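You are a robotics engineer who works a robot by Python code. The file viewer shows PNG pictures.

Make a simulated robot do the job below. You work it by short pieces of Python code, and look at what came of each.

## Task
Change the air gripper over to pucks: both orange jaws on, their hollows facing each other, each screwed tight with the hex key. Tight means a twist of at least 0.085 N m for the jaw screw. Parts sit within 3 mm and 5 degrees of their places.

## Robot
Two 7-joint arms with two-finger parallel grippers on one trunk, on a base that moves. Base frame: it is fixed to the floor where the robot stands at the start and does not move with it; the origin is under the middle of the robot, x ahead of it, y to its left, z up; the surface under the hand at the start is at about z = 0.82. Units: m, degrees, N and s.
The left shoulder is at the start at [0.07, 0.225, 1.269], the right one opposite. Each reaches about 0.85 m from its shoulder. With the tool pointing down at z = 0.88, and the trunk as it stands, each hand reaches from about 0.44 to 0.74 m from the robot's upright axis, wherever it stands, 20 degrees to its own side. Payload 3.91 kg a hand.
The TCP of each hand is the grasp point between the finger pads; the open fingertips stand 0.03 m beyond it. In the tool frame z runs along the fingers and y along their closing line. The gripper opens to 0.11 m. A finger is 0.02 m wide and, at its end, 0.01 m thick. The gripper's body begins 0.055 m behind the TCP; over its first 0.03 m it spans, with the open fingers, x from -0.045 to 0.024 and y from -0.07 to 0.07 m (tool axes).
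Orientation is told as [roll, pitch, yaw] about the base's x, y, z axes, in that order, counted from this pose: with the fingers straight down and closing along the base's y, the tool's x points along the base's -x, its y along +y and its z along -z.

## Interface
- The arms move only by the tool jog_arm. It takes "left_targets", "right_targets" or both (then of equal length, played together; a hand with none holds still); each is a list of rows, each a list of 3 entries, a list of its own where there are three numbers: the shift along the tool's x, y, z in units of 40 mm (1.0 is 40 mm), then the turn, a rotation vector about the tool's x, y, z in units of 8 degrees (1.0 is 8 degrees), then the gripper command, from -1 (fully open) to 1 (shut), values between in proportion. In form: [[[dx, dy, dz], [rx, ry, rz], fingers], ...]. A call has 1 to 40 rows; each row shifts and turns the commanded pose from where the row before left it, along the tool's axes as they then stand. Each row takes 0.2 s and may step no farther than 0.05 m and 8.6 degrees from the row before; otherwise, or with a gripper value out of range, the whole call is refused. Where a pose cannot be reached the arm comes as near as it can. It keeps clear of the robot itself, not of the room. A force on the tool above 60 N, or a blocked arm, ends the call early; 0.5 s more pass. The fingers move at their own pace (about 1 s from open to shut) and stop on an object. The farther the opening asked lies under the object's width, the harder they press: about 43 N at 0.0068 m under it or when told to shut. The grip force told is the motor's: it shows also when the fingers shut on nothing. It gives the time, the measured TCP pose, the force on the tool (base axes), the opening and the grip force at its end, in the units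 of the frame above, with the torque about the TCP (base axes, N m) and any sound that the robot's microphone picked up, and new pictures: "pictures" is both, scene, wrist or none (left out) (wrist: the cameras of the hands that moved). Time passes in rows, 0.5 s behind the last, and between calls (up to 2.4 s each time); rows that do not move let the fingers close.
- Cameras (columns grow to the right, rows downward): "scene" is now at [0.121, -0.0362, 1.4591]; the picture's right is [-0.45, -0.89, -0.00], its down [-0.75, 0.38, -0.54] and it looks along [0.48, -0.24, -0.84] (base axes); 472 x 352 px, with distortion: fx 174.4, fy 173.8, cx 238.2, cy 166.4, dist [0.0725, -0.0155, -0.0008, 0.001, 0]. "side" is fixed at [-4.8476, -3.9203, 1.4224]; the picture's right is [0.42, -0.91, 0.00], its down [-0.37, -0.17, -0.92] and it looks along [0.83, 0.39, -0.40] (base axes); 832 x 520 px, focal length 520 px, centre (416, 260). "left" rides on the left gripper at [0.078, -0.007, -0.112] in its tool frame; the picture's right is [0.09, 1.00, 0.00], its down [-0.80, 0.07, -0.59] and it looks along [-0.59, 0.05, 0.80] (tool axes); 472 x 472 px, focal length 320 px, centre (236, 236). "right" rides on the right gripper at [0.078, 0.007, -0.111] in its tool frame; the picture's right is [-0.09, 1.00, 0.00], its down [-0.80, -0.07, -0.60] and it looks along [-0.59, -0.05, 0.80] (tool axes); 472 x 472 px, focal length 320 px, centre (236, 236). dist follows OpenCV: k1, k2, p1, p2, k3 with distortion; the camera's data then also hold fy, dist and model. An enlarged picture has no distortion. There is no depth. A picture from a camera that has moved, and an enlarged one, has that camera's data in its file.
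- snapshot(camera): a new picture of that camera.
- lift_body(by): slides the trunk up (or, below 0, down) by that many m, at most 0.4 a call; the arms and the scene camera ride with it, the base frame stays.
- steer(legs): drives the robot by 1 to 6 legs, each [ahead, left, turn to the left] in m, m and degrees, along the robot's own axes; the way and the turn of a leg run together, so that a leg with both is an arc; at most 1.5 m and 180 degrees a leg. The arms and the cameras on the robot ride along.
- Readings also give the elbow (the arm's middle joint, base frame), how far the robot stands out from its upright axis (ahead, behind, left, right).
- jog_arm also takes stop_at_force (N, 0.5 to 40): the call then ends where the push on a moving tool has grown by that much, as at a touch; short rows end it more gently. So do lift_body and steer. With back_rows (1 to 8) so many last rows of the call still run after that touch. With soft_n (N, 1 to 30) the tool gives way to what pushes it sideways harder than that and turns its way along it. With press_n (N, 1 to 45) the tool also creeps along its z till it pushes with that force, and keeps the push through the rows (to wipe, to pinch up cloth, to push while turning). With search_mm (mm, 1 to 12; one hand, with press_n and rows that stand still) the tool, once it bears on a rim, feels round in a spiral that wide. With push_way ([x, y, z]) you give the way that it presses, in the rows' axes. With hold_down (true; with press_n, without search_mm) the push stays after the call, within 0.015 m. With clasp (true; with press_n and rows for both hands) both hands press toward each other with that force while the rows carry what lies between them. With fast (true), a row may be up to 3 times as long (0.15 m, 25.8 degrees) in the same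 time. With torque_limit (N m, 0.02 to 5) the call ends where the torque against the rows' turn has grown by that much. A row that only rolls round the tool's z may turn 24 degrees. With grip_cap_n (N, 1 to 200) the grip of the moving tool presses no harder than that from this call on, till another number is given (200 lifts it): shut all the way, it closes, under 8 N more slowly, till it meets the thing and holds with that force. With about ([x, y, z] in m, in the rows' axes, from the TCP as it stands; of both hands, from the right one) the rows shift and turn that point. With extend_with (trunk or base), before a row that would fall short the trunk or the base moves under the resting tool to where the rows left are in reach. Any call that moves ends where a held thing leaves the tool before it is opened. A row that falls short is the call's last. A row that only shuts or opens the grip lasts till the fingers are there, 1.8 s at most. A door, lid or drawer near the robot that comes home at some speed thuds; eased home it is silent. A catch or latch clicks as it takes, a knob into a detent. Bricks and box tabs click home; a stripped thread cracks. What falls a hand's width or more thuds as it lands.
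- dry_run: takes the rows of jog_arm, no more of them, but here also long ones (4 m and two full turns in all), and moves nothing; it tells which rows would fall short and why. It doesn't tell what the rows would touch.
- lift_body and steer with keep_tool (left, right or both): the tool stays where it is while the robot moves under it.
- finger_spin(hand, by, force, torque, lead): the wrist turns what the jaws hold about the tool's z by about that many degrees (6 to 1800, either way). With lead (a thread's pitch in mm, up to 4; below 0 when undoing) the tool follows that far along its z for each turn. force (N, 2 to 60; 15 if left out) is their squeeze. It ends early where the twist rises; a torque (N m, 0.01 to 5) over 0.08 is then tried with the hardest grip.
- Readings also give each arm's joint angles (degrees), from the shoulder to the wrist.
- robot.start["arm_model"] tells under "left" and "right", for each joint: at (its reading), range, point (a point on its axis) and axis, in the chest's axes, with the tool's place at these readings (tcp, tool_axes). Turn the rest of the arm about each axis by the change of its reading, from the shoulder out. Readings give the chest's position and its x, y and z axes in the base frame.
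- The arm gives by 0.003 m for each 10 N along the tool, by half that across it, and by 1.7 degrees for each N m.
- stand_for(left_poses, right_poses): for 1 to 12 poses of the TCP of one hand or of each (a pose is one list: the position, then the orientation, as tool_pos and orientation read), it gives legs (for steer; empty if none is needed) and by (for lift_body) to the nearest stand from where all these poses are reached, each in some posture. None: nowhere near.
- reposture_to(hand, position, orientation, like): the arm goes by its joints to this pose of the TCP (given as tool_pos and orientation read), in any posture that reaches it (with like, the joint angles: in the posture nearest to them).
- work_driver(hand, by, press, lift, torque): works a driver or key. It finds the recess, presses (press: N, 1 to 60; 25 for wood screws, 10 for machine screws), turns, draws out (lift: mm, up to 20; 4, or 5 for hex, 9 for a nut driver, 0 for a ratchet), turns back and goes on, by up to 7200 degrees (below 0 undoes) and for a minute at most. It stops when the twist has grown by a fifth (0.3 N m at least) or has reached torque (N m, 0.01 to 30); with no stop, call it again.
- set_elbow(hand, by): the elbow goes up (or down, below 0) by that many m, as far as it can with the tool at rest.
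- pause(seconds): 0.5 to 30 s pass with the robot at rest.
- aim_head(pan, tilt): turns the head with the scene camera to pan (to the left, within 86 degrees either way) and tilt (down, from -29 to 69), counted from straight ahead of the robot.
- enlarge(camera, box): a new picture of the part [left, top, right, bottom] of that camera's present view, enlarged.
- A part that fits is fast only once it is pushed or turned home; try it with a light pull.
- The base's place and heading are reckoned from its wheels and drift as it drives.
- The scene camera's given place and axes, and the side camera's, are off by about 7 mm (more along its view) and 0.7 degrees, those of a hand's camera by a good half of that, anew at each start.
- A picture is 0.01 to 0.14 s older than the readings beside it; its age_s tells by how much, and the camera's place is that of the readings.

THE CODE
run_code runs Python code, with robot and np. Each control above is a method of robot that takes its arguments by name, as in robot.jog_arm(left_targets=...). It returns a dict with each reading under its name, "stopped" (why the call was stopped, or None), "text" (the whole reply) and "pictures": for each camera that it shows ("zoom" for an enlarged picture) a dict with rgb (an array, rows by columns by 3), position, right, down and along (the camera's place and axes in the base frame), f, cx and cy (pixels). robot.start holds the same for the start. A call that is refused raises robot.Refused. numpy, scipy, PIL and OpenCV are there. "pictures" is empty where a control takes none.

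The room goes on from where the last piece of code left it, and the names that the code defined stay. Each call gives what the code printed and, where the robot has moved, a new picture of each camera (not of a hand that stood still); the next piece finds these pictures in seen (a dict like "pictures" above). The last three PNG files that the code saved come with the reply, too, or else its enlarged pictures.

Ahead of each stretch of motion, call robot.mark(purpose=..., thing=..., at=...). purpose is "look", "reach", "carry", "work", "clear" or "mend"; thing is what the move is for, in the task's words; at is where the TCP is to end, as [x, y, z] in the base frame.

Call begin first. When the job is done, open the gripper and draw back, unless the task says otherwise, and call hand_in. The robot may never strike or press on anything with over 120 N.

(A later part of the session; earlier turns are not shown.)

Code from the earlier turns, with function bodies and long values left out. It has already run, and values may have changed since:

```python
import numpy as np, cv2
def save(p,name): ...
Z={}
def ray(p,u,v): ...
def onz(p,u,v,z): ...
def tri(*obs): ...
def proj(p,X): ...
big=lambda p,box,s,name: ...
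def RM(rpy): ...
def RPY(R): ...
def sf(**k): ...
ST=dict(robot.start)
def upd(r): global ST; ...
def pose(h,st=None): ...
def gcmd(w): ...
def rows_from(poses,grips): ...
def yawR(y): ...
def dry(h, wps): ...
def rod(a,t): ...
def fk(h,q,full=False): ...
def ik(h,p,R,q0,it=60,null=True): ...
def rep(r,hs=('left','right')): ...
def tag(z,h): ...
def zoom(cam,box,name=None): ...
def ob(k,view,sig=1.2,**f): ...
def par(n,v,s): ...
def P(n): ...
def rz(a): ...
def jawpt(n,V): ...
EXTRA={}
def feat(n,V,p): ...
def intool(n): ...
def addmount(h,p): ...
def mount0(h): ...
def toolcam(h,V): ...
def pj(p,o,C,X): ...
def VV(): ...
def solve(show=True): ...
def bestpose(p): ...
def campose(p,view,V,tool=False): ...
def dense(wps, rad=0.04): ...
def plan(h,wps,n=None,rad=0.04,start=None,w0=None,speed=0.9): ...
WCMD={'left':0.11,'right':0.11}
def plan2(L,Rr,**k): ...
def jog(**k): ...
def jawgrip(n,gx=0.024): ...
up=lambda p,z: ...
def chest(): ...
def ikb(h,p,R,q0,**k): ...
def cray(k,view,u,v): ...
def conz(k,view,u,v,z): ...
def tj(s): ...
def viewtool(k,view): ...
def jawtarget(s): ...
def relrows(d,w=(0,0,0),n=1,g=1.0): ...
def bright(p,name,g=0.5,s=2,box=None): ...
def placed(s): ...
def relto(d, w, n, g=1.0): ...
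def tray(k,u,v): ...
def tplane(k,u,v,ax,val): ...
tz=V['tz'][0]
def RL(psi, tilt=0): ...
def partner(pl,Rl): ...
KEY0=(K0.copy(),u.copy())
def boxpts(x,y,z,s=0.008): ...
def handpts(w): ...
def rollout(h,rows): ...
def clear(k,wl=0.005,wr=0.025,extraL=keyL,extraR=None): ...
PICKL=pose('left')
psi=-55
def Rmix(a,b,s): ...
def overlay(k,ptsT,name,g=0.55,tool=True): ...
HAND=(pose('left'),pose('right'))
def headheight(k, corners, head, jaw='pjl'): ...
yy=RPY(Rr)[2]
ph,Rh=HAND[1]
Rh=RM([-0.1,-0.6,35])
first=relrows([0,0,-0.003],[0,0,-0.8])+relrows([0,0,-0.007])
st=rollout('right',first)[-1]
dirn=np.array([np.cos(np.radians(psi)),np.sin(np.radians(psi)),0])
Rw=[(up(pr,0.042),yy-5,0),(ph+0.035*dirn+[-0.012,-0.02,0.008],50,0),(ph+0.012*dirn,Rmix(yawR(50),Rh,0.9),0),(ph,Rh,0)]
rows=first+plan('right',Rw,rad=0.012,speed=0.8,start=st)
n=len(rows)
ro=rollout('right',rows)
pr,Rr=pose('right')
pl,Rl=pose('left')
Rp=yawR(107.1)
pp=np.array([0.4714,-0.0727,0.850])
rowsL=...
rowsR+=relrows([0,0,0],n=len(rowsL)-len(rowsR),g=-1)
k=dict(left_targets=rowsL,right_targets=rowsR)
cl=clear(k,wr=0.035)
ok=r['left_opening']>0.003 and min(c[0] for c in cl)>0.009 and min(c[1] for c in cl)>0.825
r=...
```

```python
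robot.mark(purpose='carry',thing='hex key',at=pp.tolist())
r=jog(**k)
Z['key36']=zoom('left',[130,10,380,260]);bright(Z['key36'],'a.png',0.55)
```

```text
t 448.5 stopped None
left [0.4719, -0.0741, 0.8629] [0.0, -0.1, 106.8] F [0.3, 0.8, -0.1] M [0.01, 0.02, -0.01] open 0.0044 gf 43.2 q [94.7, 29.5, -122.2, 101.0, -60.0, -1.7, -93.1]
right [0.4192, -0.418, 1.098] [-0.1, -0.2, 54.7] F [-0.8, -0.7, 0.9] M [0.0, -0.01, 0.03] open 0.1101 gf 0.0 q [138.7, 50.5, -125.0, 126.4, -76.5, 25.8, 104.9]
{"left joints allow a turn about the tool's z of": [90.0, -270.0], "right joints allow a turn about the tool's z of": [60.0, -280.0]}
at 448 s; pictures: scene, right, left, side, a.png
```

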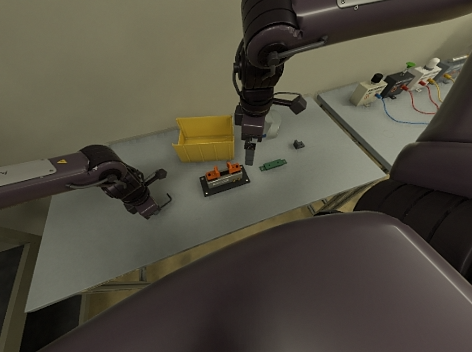

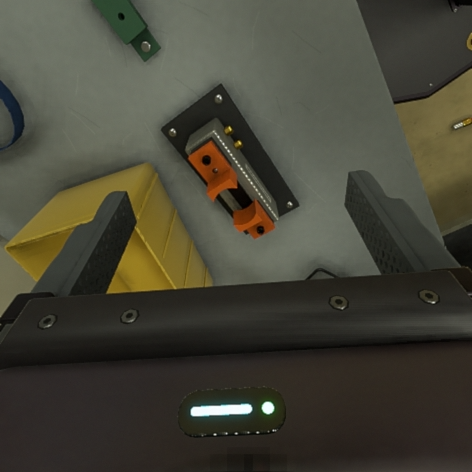

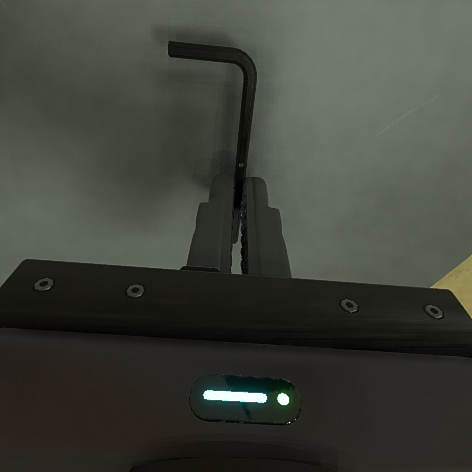

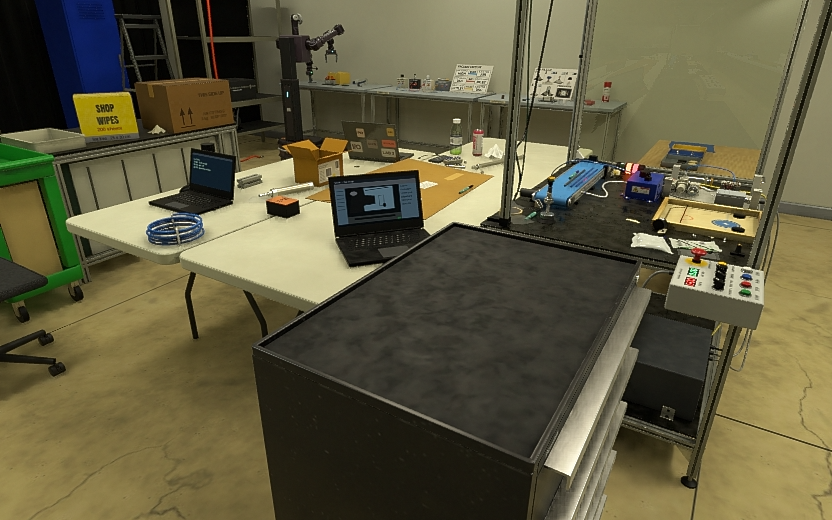

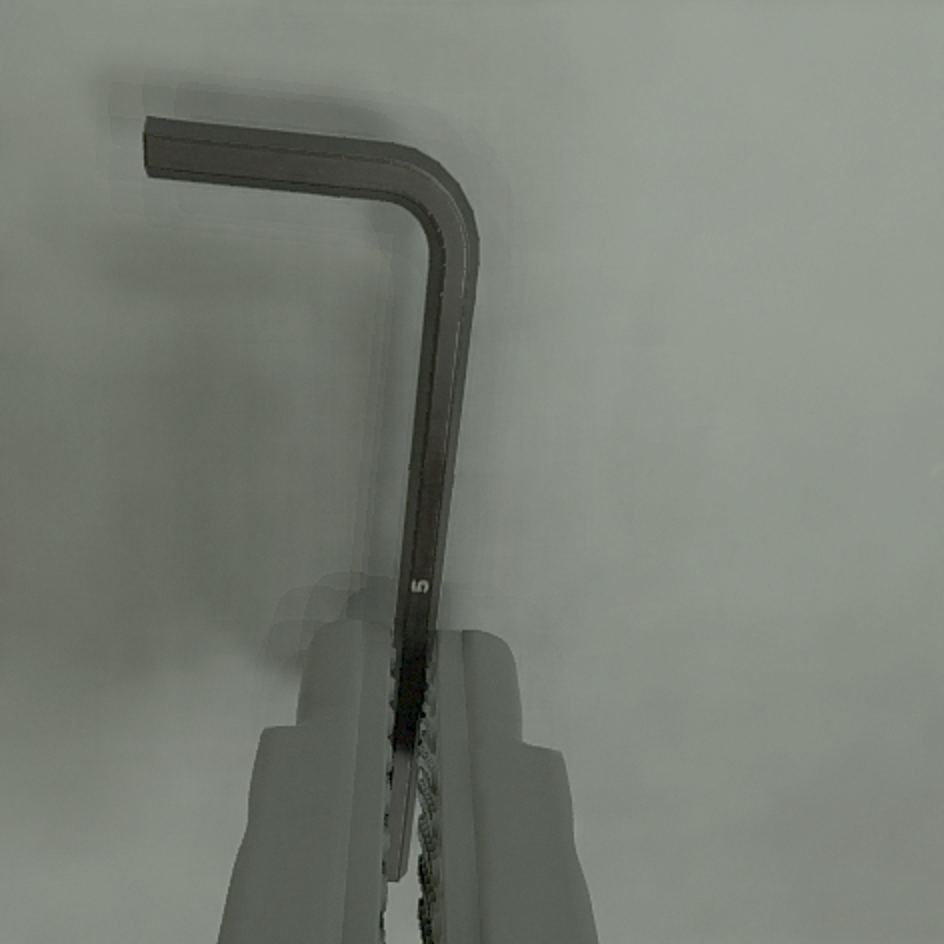

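```python
r=jog(left_targets=relrows([0,0,0.008],n=2)+relrows([0,0,0.007],n=5),stop_at_force=2.5)
pl,_=pose('left')
if pl[2]<0.8535:
    robot.mark(purpose='clear',thing='hex key',at=[0.44,-0.03,1.02])
    rows=relrows([0,0,0],g=gcmd(0.03))
    WCMD['left']=0.03
    rows+=plan('left',[(up(pl,0.05),107,0.04),(np.array([0.44,-0.03,1.02]),107,0.11)],rad=0.03,speed=0.5)
    print(robot.dry_run(left_targets=rows)['text'])
    r=jog(left_targets=rows)
Z['end_s']=zoom('scene',[70,100,320,288],'a.png')
Z['end_r']=zoom('right',[160,110,310,260]);bright(Z['end_r'],'b.png',0.65)
Z['end_l']=zoom('left',[160,40,320,200],'c.png')
```

```text
t 450.2 stopped stopped in row 6 (left hand): the force on the tool changed by as much as was asked; the commanded pose now lies on the row's line, as far along as the tool got
left [0.473, -0.0726, 0.8504] [0.1, -0.1, 106.8] F [1.1, -0.4, -0.9] M [0.01, -0.01, 0.01] open 0.0044 gf 42.8 q [93.2, 28.9, -122.7, 99.6, -58.9, -2.4, -93.8]
{"left joints allow a turn about the tool's z of": [90.0, -280.0], 'stopped in row 6 (left hand)': "the force on the tool changed by as much as was asked; the commanded pose now lies on the row's line, as far along as the tool got"}
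every row is in reach
t 453.3 stopped None
left [0.4383, -0.0293, 1.0209] [-0.3, 0.3, 107.1] F [-0.6, 0.3, 0.4] M [-0.06, 0.0, -0.03] open 0.11 gf 0.2 q [117.5, 44.7, -117.3, 121.1, -73.5, 12.2, -89.1]
{"left joints allow a turn about the tool's z of": [90.0, -260.0]}
at 453 s; pictures: scene, left, side, a.png, b.png, c.png
```

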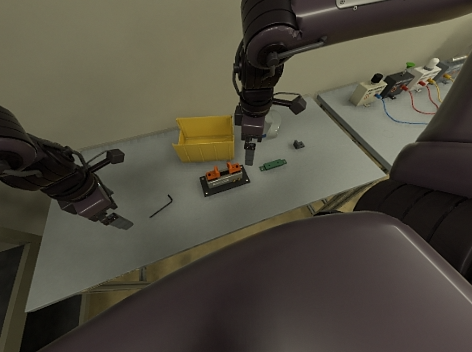

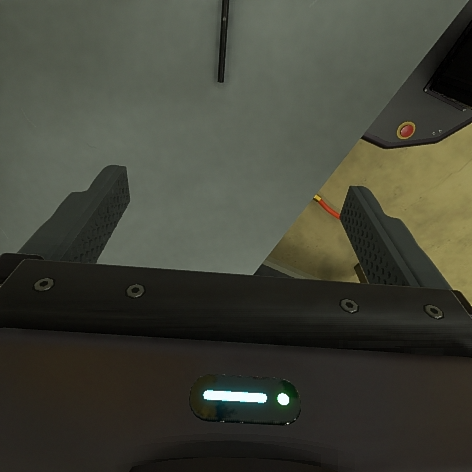

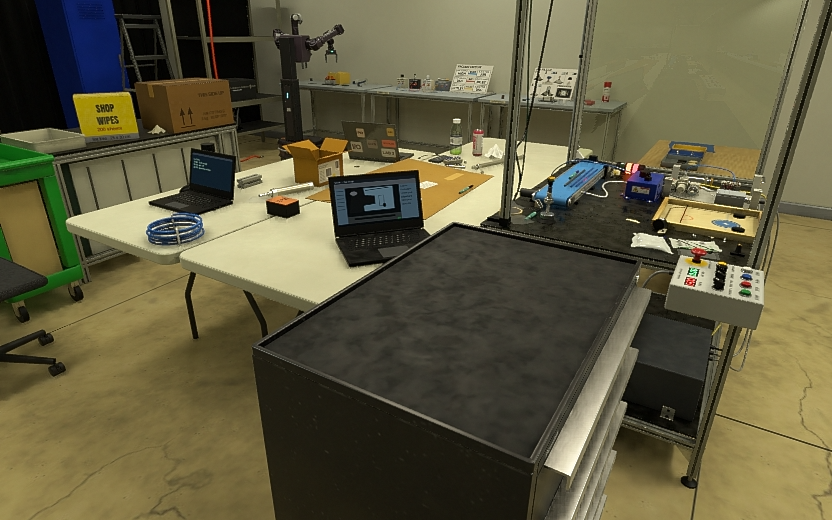

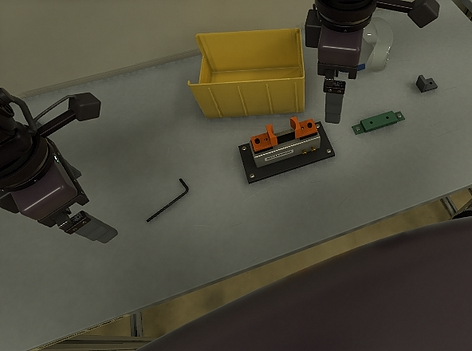

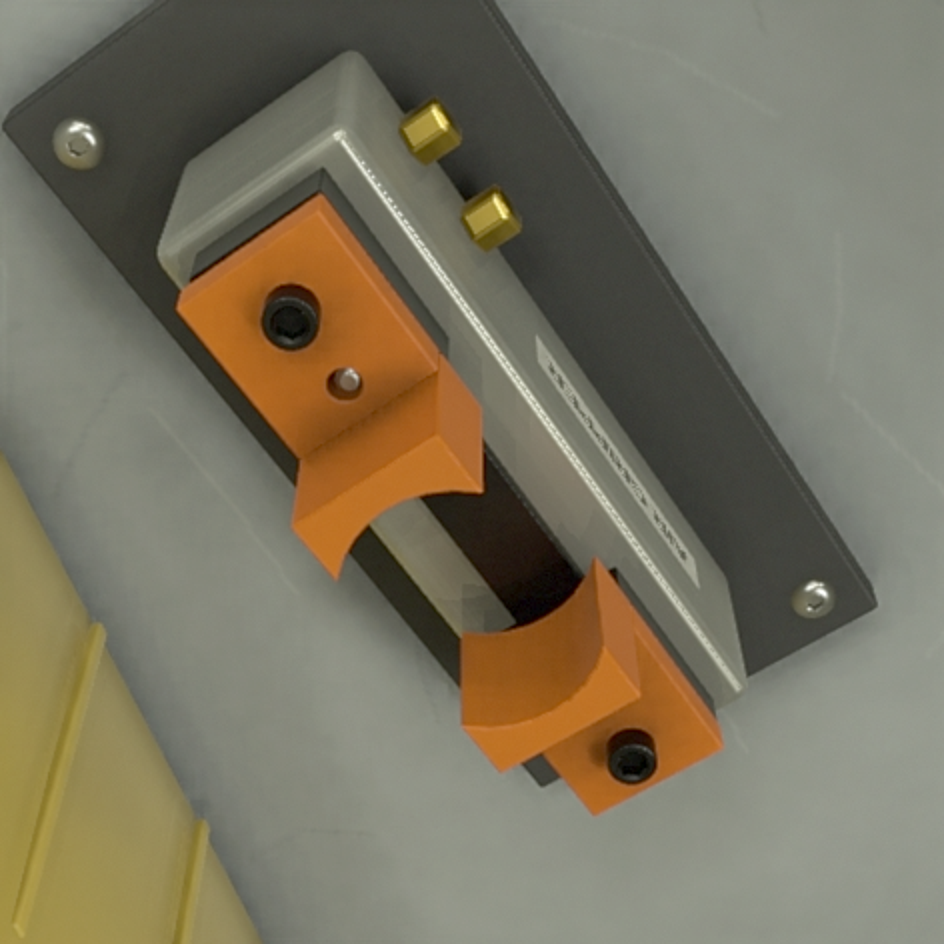

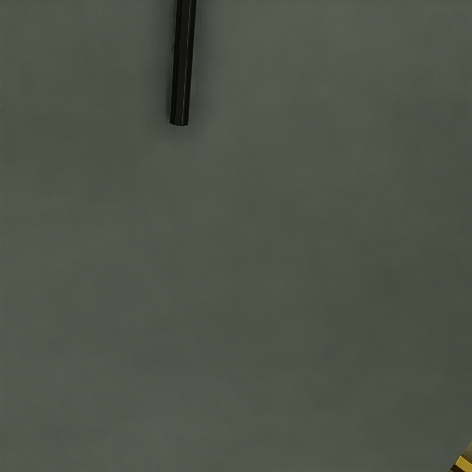

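```python
par('fjr',[0,0,0],[.01,.01,.2]);par('fjl',[0,0,0],[.01,.01,.2])
def fplaced(s):
    def f(m,V,p):
        e=V['fj'+s];t=V['ag'][2]+(0 if s=='r' else np.pi)
        return feat('ag_hR' if s=='r' else 'ag_hL',V,None)+rz(t)@(np.array([e[0],e[1],0])+rz(e[2])@jawpt(m,V))
    return f
EXTRA['fjr']=fplaced('r');EXTRA['fjl']=fplaced('l')
H2=lambda u,v:(u/2,v/2)
ob('end_r','rE',1.5,ag_bfR=H2(78,146),ag_bnL=H2(815,600),ag_pR=H2(349,380),fjr_brT=H2(177,305),fjr_blT=H2(320,208),fjr_wrH=H2(291,524),fjr_frH=H2(337,579),fjr_flH=H2(483,492),fjr_wlH=H2(440,434),
   fjl_blT=H2(595,816),fjl_brT=H2(723,746),fjl_wlH=H2(502,772),fjl_flH=H2(462,725),fjl_wrH=H2(640,695),fjl_fr0=H2(597,557))
solve(False)
for s in 'rl': e=P('fj'+s);print(s,'offset mm',e[:2]*1000,'turn deg',np.degrees(e[2]))
print('key end now',conz('end_l',None,179,124,tz+0.005),'before',KEY0[0]+KEY0[1]*0.0915)
```

```text
rms 0.5986986333917899
  big ('fl1', 'l@0', 'fin_mm') [1.5239 7.5677]
  big ('jl4', 'l4', 'tjl_wlH') [-3.0531 -0.424 ]
r offset mm [-0.488  -0.6361] turn deg 0.07596991125677048
l offset mm [ 0.7401 -0.0882] turn deg 0.013783511922969496
key end now [ 0.4636 -0.0437  0.8232] before [ 0.463  -0.0443  0.8232]
at 453 s; pictures: none, as the robot has not moved
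```

Request:
hand_in()

```text
Handed in.
```

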